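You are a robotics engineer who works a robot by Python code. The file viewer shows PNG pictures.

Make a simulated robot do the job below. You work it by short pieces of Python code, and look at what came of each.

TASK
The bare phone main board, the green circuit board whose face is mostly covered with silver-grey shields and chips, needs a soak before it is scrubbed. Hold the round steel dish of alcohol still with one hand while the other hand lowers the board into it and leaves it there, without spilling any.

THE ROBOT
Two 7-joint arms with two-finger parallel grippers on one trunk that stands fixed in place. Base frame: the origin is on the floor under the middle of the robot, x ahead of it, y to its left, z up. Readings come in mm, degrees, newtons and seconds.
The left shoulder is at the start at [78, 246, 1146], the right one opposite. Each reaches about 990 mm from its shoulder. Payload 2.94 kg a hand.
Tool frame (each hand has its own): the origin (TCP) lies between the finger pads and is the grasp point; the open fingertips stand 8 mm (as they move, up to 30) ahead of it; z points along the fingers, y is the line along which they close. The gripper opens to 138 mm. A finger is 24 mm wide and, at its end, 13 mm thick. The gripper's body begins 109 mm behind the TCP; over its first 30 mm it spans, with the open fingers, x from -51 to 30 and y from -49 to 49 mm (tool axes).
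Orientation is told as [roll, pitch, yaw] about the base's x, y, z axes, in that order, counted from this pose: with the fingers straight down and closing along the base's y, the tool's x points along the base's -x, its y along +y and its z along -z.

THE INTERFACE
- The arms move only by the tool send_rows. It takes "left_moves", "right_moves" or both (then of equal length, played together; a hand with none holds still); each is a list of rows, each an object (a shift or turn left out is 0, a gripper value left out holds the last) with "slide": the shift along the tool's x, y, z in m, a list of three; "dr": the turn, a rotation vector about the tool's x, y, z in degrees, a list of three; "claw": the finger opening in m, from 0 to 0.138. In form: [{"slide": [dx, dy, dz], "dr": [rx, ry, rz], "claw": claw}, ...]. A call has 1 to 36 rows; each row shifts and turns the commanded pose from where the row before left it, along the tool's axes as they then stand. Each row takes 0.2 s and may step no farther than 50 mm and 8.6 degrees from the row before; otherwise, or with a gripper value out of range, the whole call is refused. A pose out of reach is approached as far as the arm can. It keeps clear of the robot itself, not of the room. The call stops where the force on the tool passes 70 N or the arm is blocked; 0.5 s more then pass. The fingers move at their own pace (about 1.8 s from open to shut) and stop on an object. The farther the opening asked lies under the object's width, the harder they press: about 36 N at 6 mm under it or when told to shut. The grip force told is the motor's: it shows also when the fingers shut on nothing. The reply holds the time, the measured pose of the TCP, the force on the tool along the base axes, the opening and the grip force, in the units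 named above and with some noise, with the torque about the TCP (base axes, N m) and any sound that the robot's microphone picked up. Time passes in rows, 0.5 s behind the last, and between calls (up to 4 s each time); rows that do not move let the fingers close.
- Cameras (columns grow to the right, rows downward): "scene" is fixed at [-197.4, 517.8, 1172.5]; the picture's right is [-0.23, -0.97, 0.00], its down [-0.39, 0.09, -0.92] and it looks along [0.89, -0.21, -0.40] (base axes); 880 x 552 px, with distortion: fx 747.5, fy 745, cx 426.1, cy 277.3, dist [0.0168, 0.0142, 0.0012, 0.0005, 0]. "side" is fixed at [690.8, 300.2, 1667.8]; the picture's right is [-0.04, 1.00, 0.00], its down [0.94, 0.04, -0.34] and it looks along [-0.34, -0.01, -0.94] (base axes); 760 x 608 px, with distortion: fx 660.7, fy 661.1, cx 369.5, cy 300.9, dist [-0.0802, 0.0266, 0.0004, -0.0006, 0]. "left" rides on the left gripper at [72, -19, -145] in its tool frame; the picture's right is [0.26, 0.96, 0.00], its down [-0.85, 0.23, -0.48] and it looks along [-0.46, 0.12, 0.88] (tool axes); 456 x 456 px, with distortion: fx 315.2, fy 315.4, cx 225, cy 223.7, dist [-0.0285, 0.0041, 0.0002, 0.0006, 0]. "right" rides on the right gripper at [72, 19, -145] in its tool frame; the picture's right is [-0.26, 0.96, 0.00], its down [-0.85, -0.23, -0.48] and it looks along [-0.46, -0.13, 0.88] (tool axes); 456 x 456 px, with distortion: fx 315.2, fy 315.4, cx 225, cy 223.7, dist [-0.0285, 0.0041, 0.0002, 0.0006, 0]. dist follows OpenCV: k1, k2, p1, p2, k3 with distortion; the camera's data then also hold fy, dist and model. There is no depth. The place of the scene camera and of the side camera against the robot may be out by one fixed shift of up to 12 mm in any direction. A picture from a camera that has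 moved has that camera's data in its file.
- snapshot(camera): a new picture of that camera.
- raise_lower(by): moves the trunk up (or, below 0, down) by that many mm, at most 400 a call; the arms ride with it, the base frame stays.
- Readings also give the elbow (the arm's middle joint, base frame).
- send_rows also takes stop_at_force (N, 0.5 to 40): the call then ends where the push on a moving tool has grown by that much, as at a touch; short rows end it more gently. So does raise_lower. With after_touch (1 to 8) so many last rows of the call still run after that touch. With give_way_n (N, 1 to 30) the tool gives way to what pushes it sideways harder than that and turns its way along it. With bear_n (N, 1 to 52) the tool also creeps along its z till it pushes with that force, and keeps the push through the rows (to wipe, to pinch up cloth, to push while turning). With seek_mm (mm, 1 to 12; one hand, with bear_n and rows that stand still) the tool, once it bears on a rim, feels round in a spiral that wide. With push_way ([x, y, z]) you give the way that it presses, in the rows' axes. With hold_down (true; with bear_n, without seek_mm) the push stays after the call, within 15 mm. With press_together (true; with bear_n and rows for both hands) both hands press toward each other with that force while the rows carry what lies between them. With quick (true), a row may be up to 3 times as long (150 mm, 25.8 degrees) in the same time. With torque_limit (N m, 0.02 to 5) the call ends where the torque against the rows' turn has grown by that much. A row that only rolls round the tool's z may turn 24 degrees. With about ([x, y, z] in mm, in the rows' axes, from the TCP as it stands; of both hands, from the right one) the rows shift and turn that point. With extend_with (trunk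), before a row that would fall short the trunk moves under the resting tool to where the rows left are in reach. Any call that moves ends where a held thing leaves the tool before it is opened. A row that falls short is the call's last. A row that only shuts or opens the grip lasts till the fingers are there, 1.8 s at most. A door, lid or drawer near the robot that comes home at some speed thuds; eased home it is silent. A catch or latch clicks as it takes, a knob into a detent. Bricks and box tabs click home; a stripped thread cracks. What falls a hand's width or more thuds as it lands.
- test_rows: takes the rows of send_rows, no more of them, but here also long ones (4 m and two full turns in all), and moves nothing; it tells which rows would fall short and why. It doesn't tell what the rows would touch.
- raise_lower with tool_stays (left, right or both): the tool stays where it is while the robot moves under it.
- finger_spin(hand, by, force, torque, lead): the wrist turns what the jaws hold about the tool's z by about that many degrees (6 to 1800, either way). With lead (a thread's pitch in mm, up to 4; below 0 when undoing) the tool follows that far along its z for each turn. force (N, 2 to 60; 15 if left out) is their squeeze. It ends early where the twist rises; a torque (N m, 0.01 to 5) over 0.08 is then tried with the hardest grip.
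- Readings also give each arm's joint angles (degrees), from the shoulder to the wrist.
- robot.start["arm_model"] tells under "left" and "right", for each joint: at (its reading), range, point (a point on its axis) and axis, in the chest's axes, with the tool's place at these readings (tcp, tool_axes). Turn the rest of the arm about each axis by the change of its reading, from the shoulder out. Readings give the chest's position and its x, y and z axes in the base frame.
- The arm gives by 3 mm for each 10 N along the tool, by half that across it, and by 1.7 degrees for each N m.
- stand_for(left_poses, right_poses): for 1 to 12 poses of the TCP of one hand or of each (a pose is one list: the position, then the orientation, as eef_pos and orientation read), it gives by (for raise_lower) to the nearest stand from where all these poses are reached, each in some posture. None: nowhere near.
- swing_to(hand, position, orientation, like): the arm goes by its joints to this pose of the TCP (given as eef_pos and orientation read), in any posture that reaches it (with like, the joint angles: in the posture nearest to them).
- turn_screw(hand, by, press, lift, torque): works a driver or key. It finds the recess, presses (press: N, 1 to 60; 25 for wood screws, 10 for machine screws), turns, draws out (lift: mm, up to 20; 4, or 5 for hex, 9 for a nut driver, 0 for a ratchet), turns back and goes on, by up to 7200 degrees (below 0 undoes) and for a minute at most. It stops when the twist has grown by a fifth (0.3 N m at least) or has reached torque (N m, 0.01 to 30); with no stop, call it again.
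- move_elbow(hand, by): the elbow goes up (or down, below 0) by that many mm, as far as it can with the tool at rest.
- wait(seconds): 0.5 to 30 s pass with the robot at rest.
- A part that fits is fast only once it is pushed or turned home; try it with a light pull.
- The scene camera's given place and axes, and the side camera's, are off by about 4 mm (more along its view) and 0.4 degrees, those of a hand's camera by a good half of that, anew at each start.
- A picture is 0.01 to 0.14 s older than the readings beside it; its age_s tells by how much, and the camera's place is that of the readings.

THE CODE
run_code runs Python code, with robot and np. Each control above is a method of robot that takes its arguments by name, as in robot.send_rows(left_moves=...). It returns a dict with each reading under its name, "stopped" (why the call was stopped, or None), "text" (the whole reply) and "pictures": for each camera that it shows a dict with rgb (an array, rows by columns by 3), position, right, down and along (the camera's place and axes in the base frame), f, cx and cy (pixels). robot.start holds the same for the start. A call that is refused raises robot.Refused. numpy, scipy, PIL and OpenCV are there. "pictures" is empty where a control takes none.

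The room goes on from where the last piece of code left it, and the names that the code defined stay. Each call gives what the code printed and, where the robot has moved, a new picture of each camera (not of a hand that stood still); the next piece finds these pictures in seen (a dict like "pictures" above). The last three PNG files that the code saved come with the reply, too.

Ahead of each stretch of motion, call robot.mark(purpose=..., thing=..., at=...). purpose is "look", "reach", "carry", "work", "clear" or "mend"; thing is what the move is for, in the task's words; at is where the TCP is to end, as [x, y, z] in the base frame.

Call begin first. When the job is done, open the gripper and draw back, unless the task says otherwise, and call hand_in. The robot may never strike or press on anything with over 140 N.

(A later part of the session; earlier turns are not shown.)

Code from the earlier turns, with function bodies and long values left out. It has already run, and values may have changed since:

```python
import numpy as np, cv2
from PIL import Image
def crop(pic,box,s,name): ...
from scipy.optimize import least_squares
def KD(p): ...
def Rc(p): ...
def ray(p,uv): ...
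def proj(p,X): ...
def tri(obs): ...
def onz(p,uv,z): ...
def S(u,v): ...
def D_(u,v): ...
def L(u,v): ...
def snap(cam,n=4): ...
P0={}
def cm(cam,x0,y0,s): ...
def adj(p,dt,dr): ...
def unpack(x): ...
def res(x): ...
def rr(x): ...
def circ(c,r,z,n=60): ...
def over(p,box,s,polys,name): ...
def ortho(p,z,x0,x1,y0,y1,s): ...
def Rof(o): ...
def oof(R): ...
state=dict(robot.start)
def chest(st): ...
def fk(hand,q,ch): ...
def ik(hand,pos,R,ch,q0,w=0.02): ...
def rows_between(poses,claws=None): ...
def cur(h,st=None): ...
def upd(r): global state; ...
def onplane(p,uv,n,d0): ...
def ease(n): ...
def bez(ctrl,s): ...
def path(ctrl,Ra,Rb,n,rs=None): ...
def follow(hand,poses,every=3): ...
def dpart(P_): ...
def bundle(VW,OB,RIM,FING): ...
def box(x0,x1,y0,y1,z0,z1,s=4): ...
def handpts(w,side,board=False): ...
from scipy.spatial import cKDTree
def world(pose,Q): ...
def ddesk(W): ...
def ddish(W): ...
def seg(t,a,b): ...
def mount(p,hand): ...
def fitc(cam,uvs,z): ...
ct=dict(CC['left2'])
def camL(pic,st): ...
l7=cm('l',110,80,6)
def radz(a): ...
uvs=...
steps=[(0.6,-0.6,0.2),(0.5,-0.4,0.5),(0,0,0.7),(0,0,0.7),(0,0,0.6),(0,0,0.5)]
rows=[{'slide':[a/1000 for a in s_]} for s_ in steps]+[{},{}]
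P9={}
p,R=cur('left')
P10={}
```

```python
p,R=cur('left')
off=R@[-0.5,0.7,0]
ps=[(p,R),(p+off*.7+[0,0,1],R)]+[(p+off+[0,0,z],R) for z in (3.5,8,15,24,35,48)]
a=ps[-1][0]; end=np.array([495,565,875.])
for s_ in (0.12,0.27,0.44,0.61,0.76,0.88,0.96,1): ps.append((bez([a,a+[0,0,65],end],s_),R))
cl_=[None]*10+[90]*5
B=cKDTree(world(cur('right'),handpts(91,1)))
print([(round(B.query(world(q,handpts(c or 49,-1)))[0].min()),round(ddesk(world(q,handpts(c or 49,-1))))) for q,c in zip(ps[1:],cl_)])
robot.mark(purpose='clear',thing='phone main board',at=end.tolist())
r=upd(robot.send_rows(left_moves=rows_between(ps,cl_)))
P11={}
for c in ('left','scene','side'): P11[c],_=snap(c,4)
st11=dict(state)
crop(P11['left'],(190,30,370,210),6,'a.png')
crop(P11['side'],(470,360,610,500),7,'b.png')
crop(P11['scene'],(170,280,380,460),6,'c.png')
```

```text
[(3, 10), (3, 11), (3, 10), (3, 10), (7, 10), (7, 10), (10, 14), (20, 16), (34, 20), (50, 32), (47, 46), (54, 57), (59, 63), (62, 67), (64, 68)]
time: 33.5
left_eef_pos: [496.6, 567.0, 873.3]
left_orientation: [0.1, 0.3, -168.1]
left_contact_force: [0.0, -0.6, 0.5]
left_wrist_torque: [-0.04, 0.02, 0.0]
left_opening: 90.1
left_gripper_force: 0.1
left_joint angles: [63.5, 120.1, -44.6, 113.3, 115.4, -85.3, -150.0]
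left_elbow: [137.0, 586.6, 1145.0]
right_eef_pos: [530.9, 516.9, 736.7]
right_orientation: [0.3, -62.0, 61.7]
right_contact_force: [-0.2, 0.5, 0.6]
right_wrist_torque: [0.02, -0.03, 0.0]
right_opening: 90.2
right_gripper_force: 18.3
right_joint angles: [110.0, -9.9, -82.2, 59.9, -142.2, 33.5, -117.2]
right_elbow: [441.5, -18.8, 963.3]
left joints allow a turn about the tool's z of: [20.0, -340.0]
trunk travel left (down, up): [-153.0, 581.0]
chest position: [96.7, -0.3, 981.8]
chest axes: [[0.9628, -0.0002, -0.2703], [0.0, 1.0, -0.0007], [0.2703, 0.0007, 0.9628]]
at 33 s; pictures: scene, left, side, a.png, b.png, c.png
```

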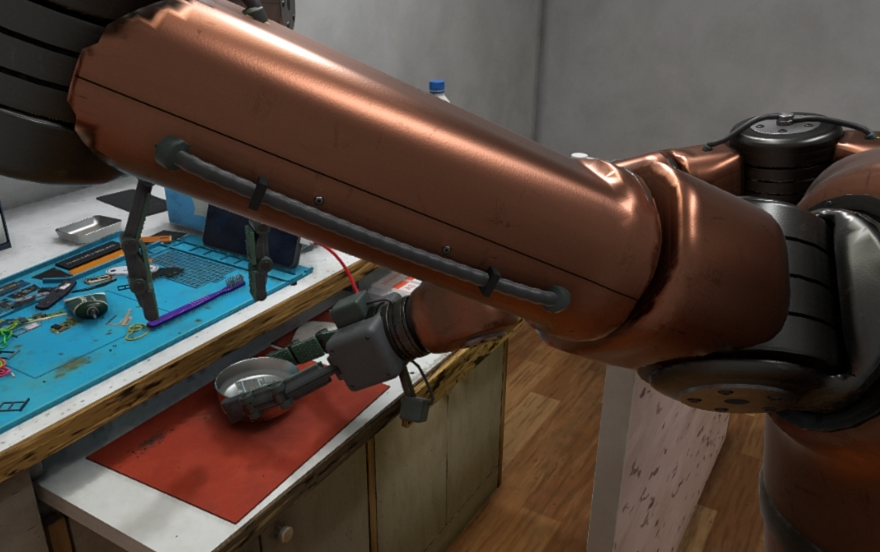

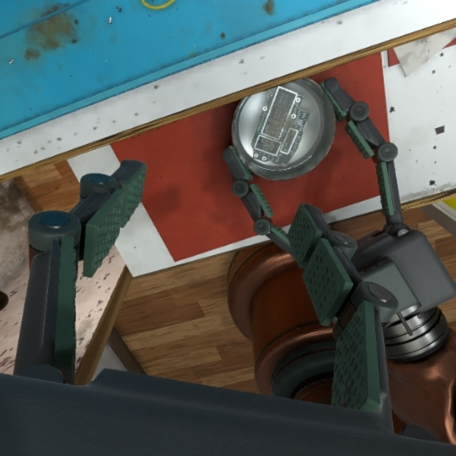

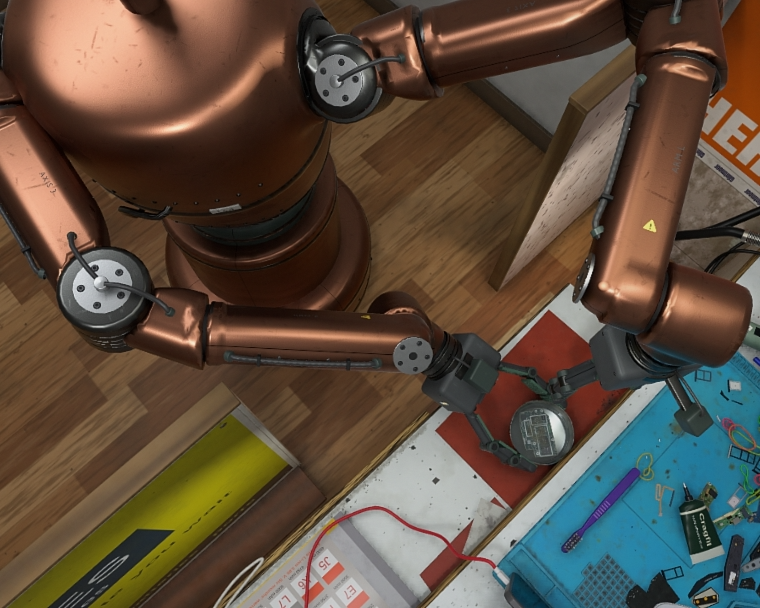

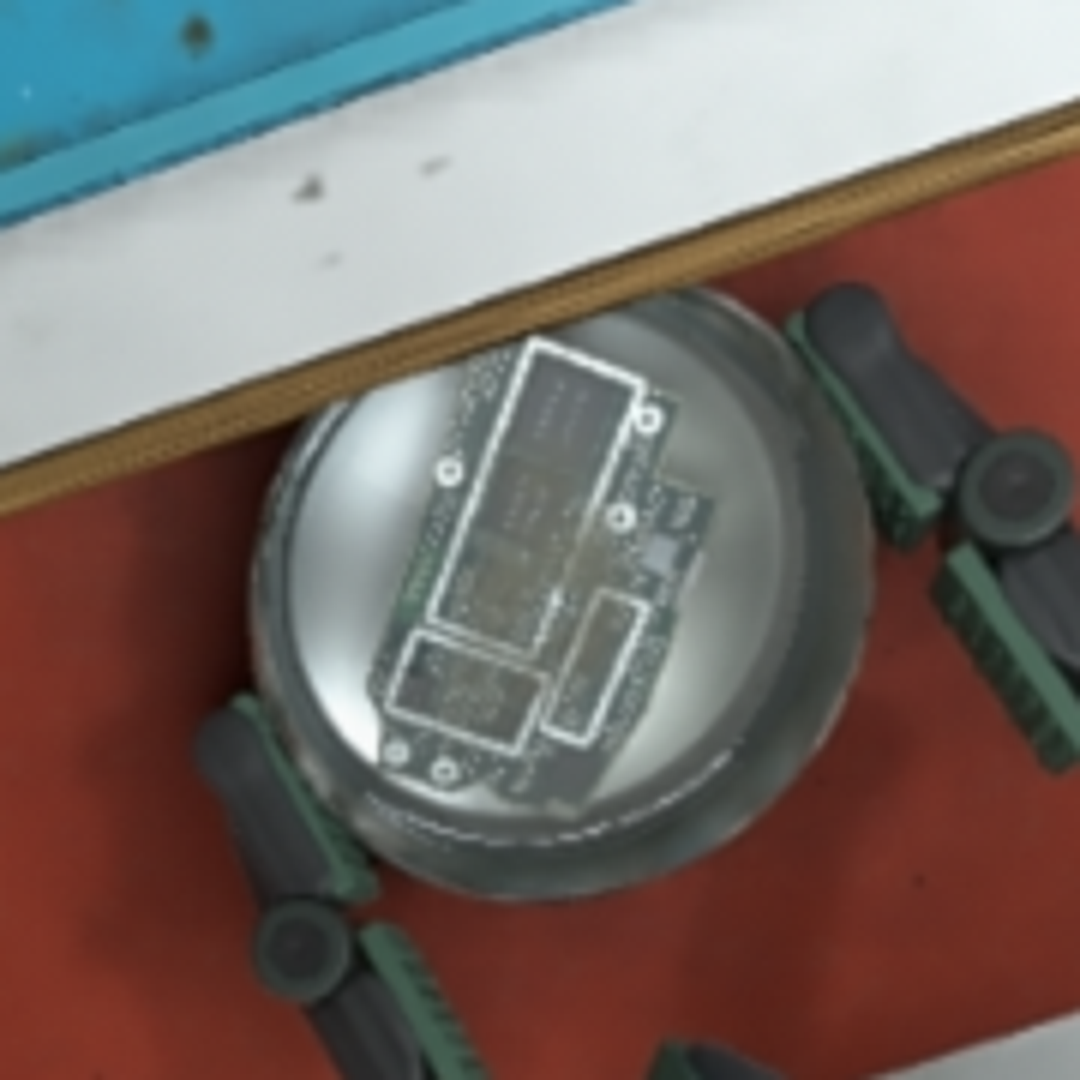

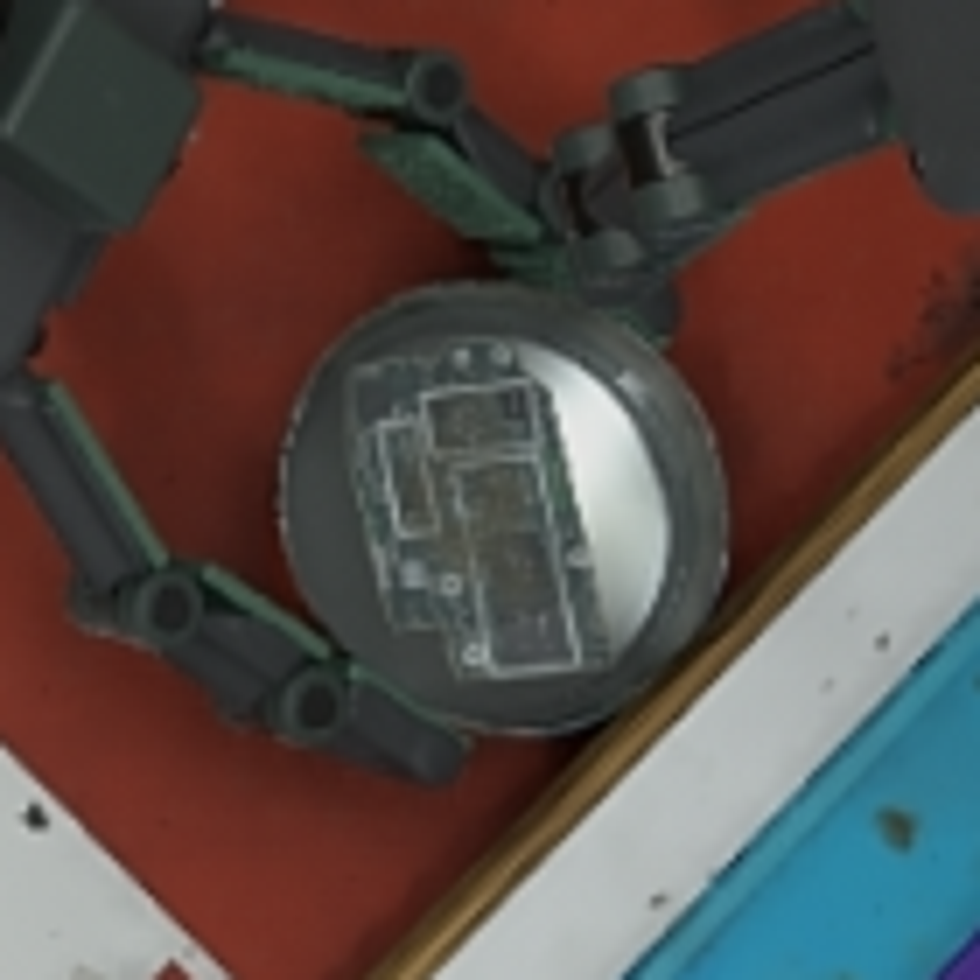

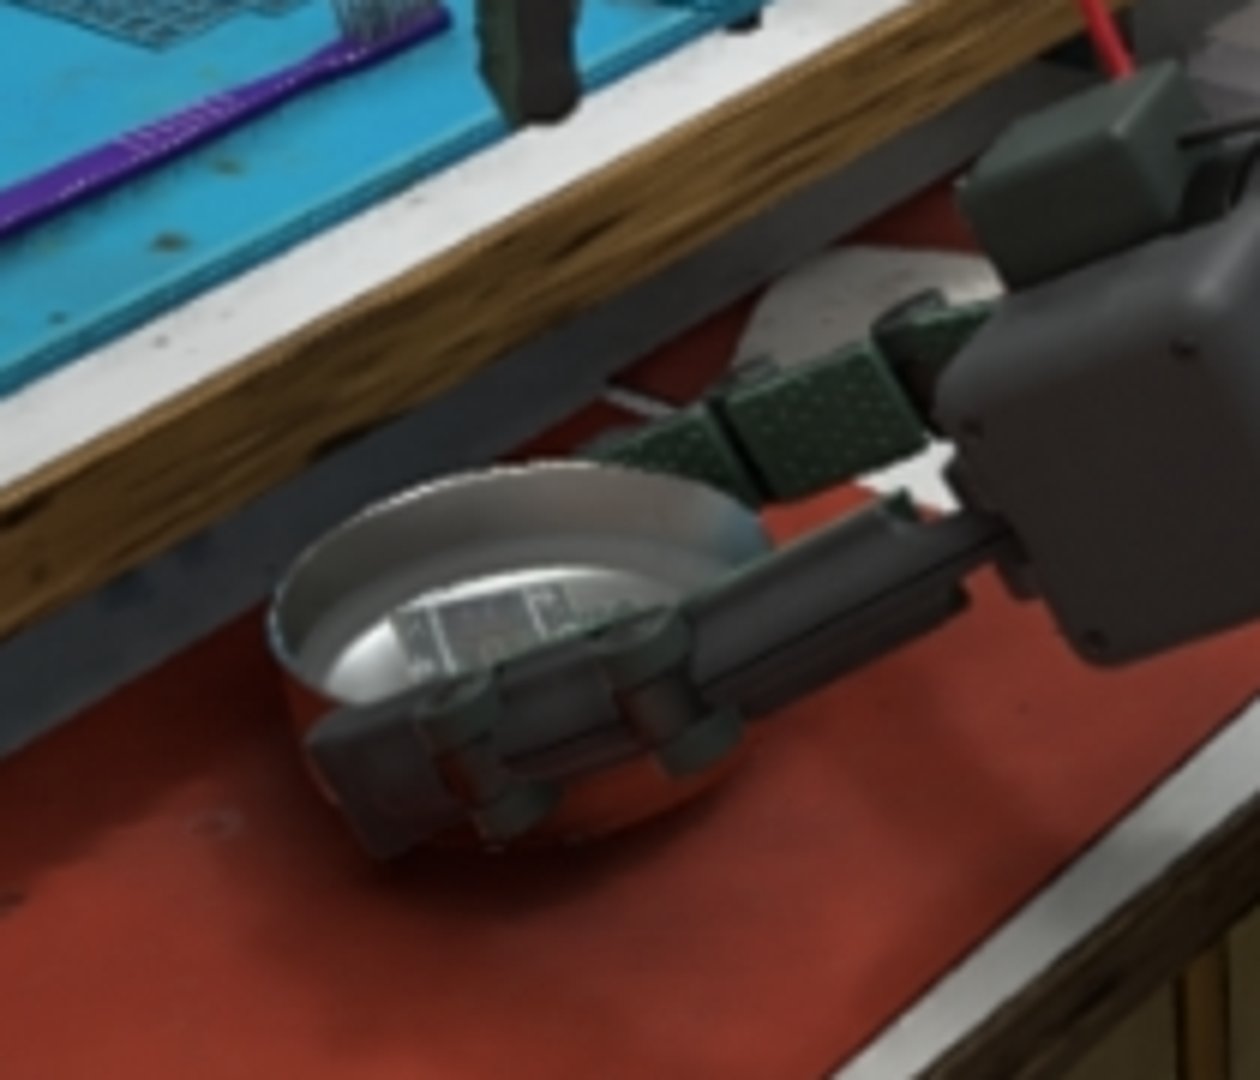

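```python
p,R=cur('right')
end=p-R[:,2]*150
ps=[(p,R)]*4+path([p,end],R,R,11)[1:]
cl_=[92,102,116]+[None]*11
rm=rows_between(ps,cl_)
A=cKDTree(world(cur('left'),handpts(90,-1)))
print(min(A.query(world(q,handpts(116,1)))[0].min() for q in ps))
t=robot.test_rows(right_moves=rm)['text']; assert 'every row' in t
robot.mark(purpose='clear',thing='round steel dish of alcohol',at=end.tolist())
r=upd(robot.send_rows(right_moves=rm))
P12={}
for c in ('left','scene','side','right'): P12[c],_=snap(c,4)
def pair(a,b,bx,s,name):
    ims=[np.array(Image.fromarray(q['rgb']).crop(bx).resize(((bx[2]-bx[0])*s,(bx[3]-bx[1])*s),Image.BICUBIC)) for q in (a,b)]
    Image.fromarray(np.hstack(ims)).save(name)
pair(P0['scene'],P12['scene'],(170,335,330,480),5,'a.png')
pair(P0['side'],P12['side'],(470,340,620,490),5,'b.png')
crop(P12['left'],(130,40,380,250),5,'c.png')
```

```text
65.19083142327025
time: 37.5
left_eef_pos: [496.5, 567.0, 873.4]
left_orientation: [0.1, 0.2, -168.0]
left_contact_force: [-0.5, -0.7, 0.0]
left_wrist_torque: [-0.04, 0.0, 0.0]
left_opening: 90.1
left_gripper_force: 0.0
left_joint angles: [63.5, 120.1, -44.6, 113.3, 115.3, -85.4, -149.9]
left_elbow: [136.8, 583.6, 1145.6]
right_eef_pos: [469.8, 397.9, 807.5]
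right_orientation: [0.3, -62.0, 61.7]
right_contact_force: [-0.7, -0.2, -0.1]
right_wrist_torque: [-0.03, 0.0, 0.02]
right_opening: 116.2
right_gripper_force: 0.1
right_joint angles: [111.8, 8.5, -77.7, 98.4, -146.7, 53.2, -105.4]
right_elbow: [498.3, -117.8, 1014.0]
right joints allow a turn about the tool's z of: [330.0, -150.0]
trunk travel left (down, up): [-153.0, 581.0]
chest position: [96.6, -0.5, 981.8]
chest axes: [[0.9628, -0.0002, -0.2702], [0.0, 1.0, -0.0005], [0.2702, 0.0005, 0.9628]]
at 38 s; pictures: scene, right, side, a.png, b.png, c.png
```

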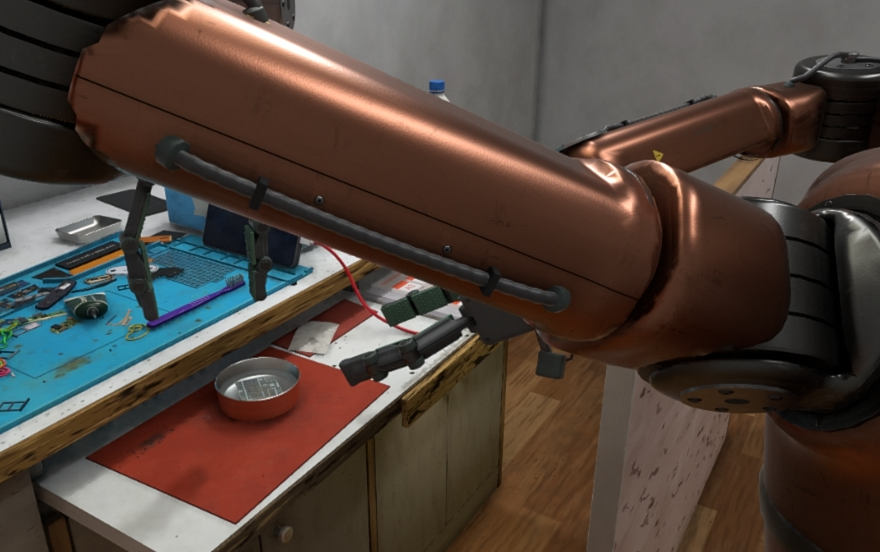

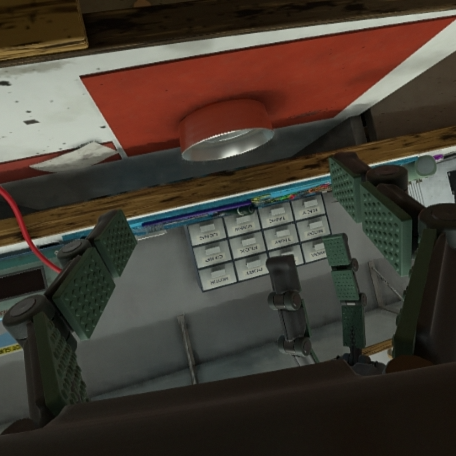

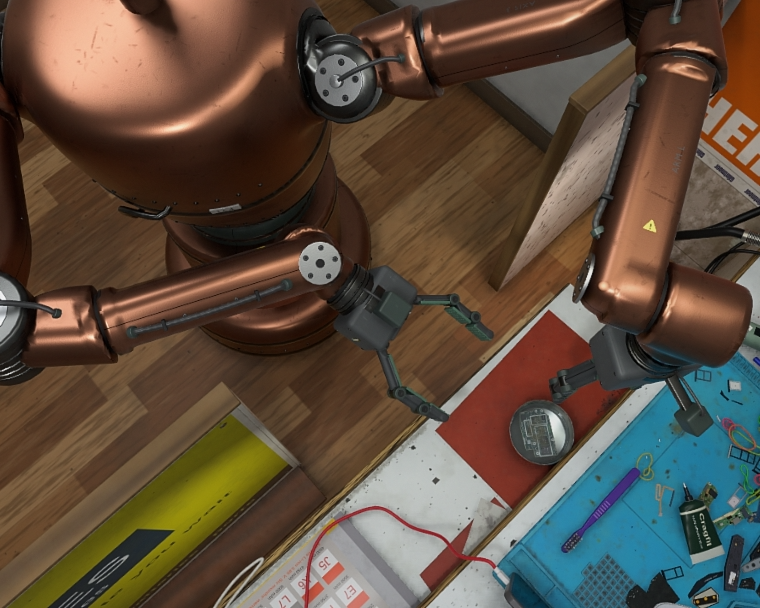

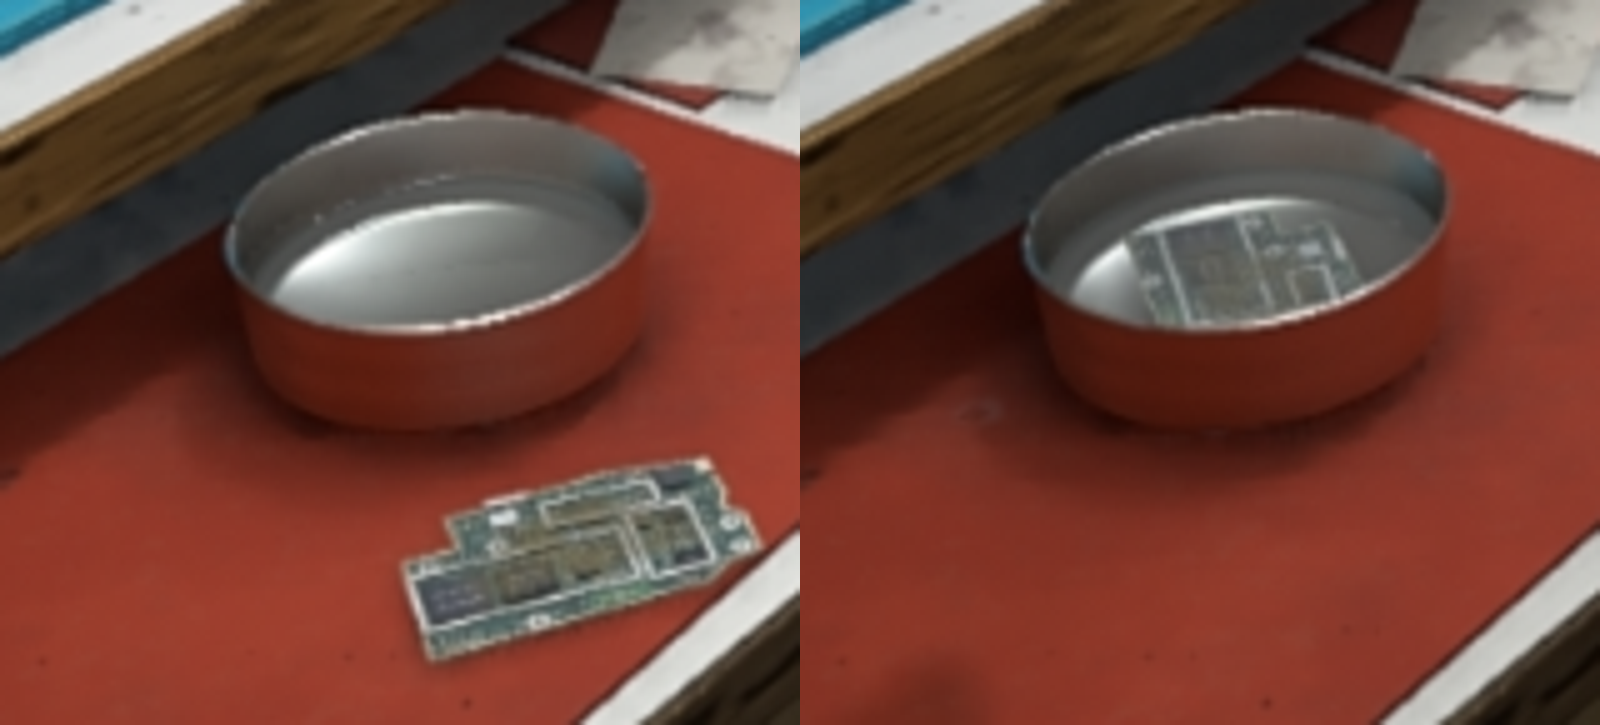

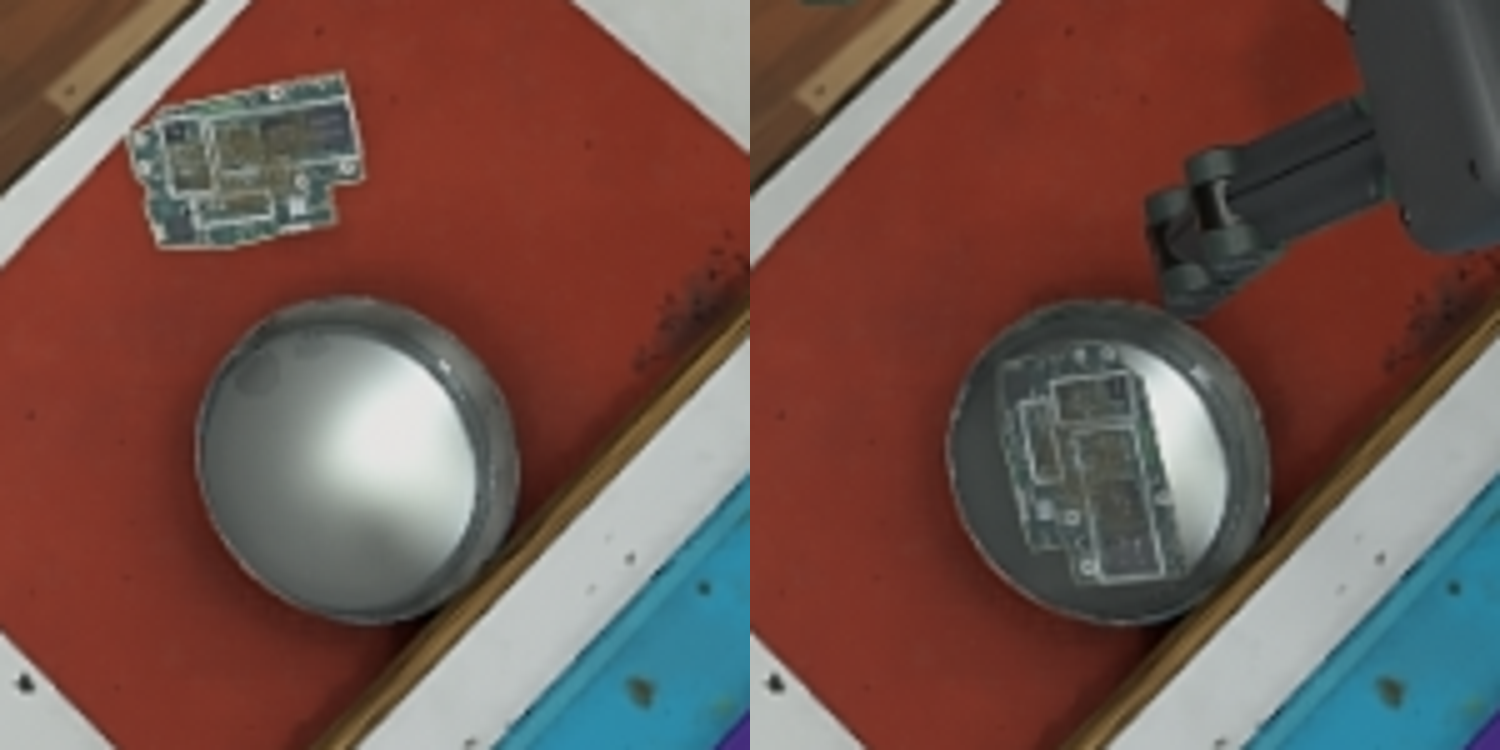

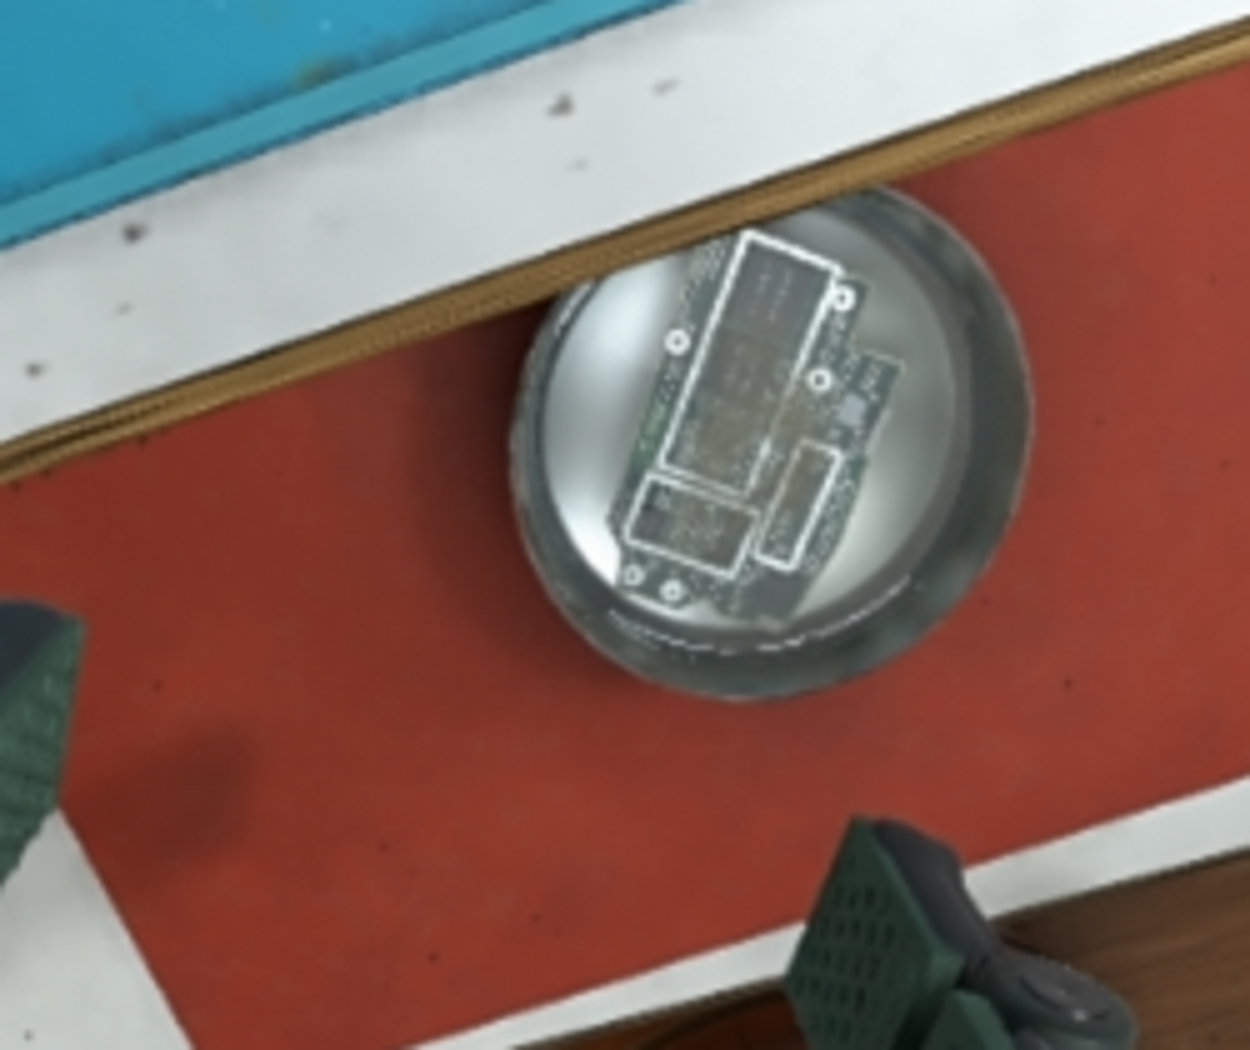

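Request:
hand_in()

```text
Handed in.
```

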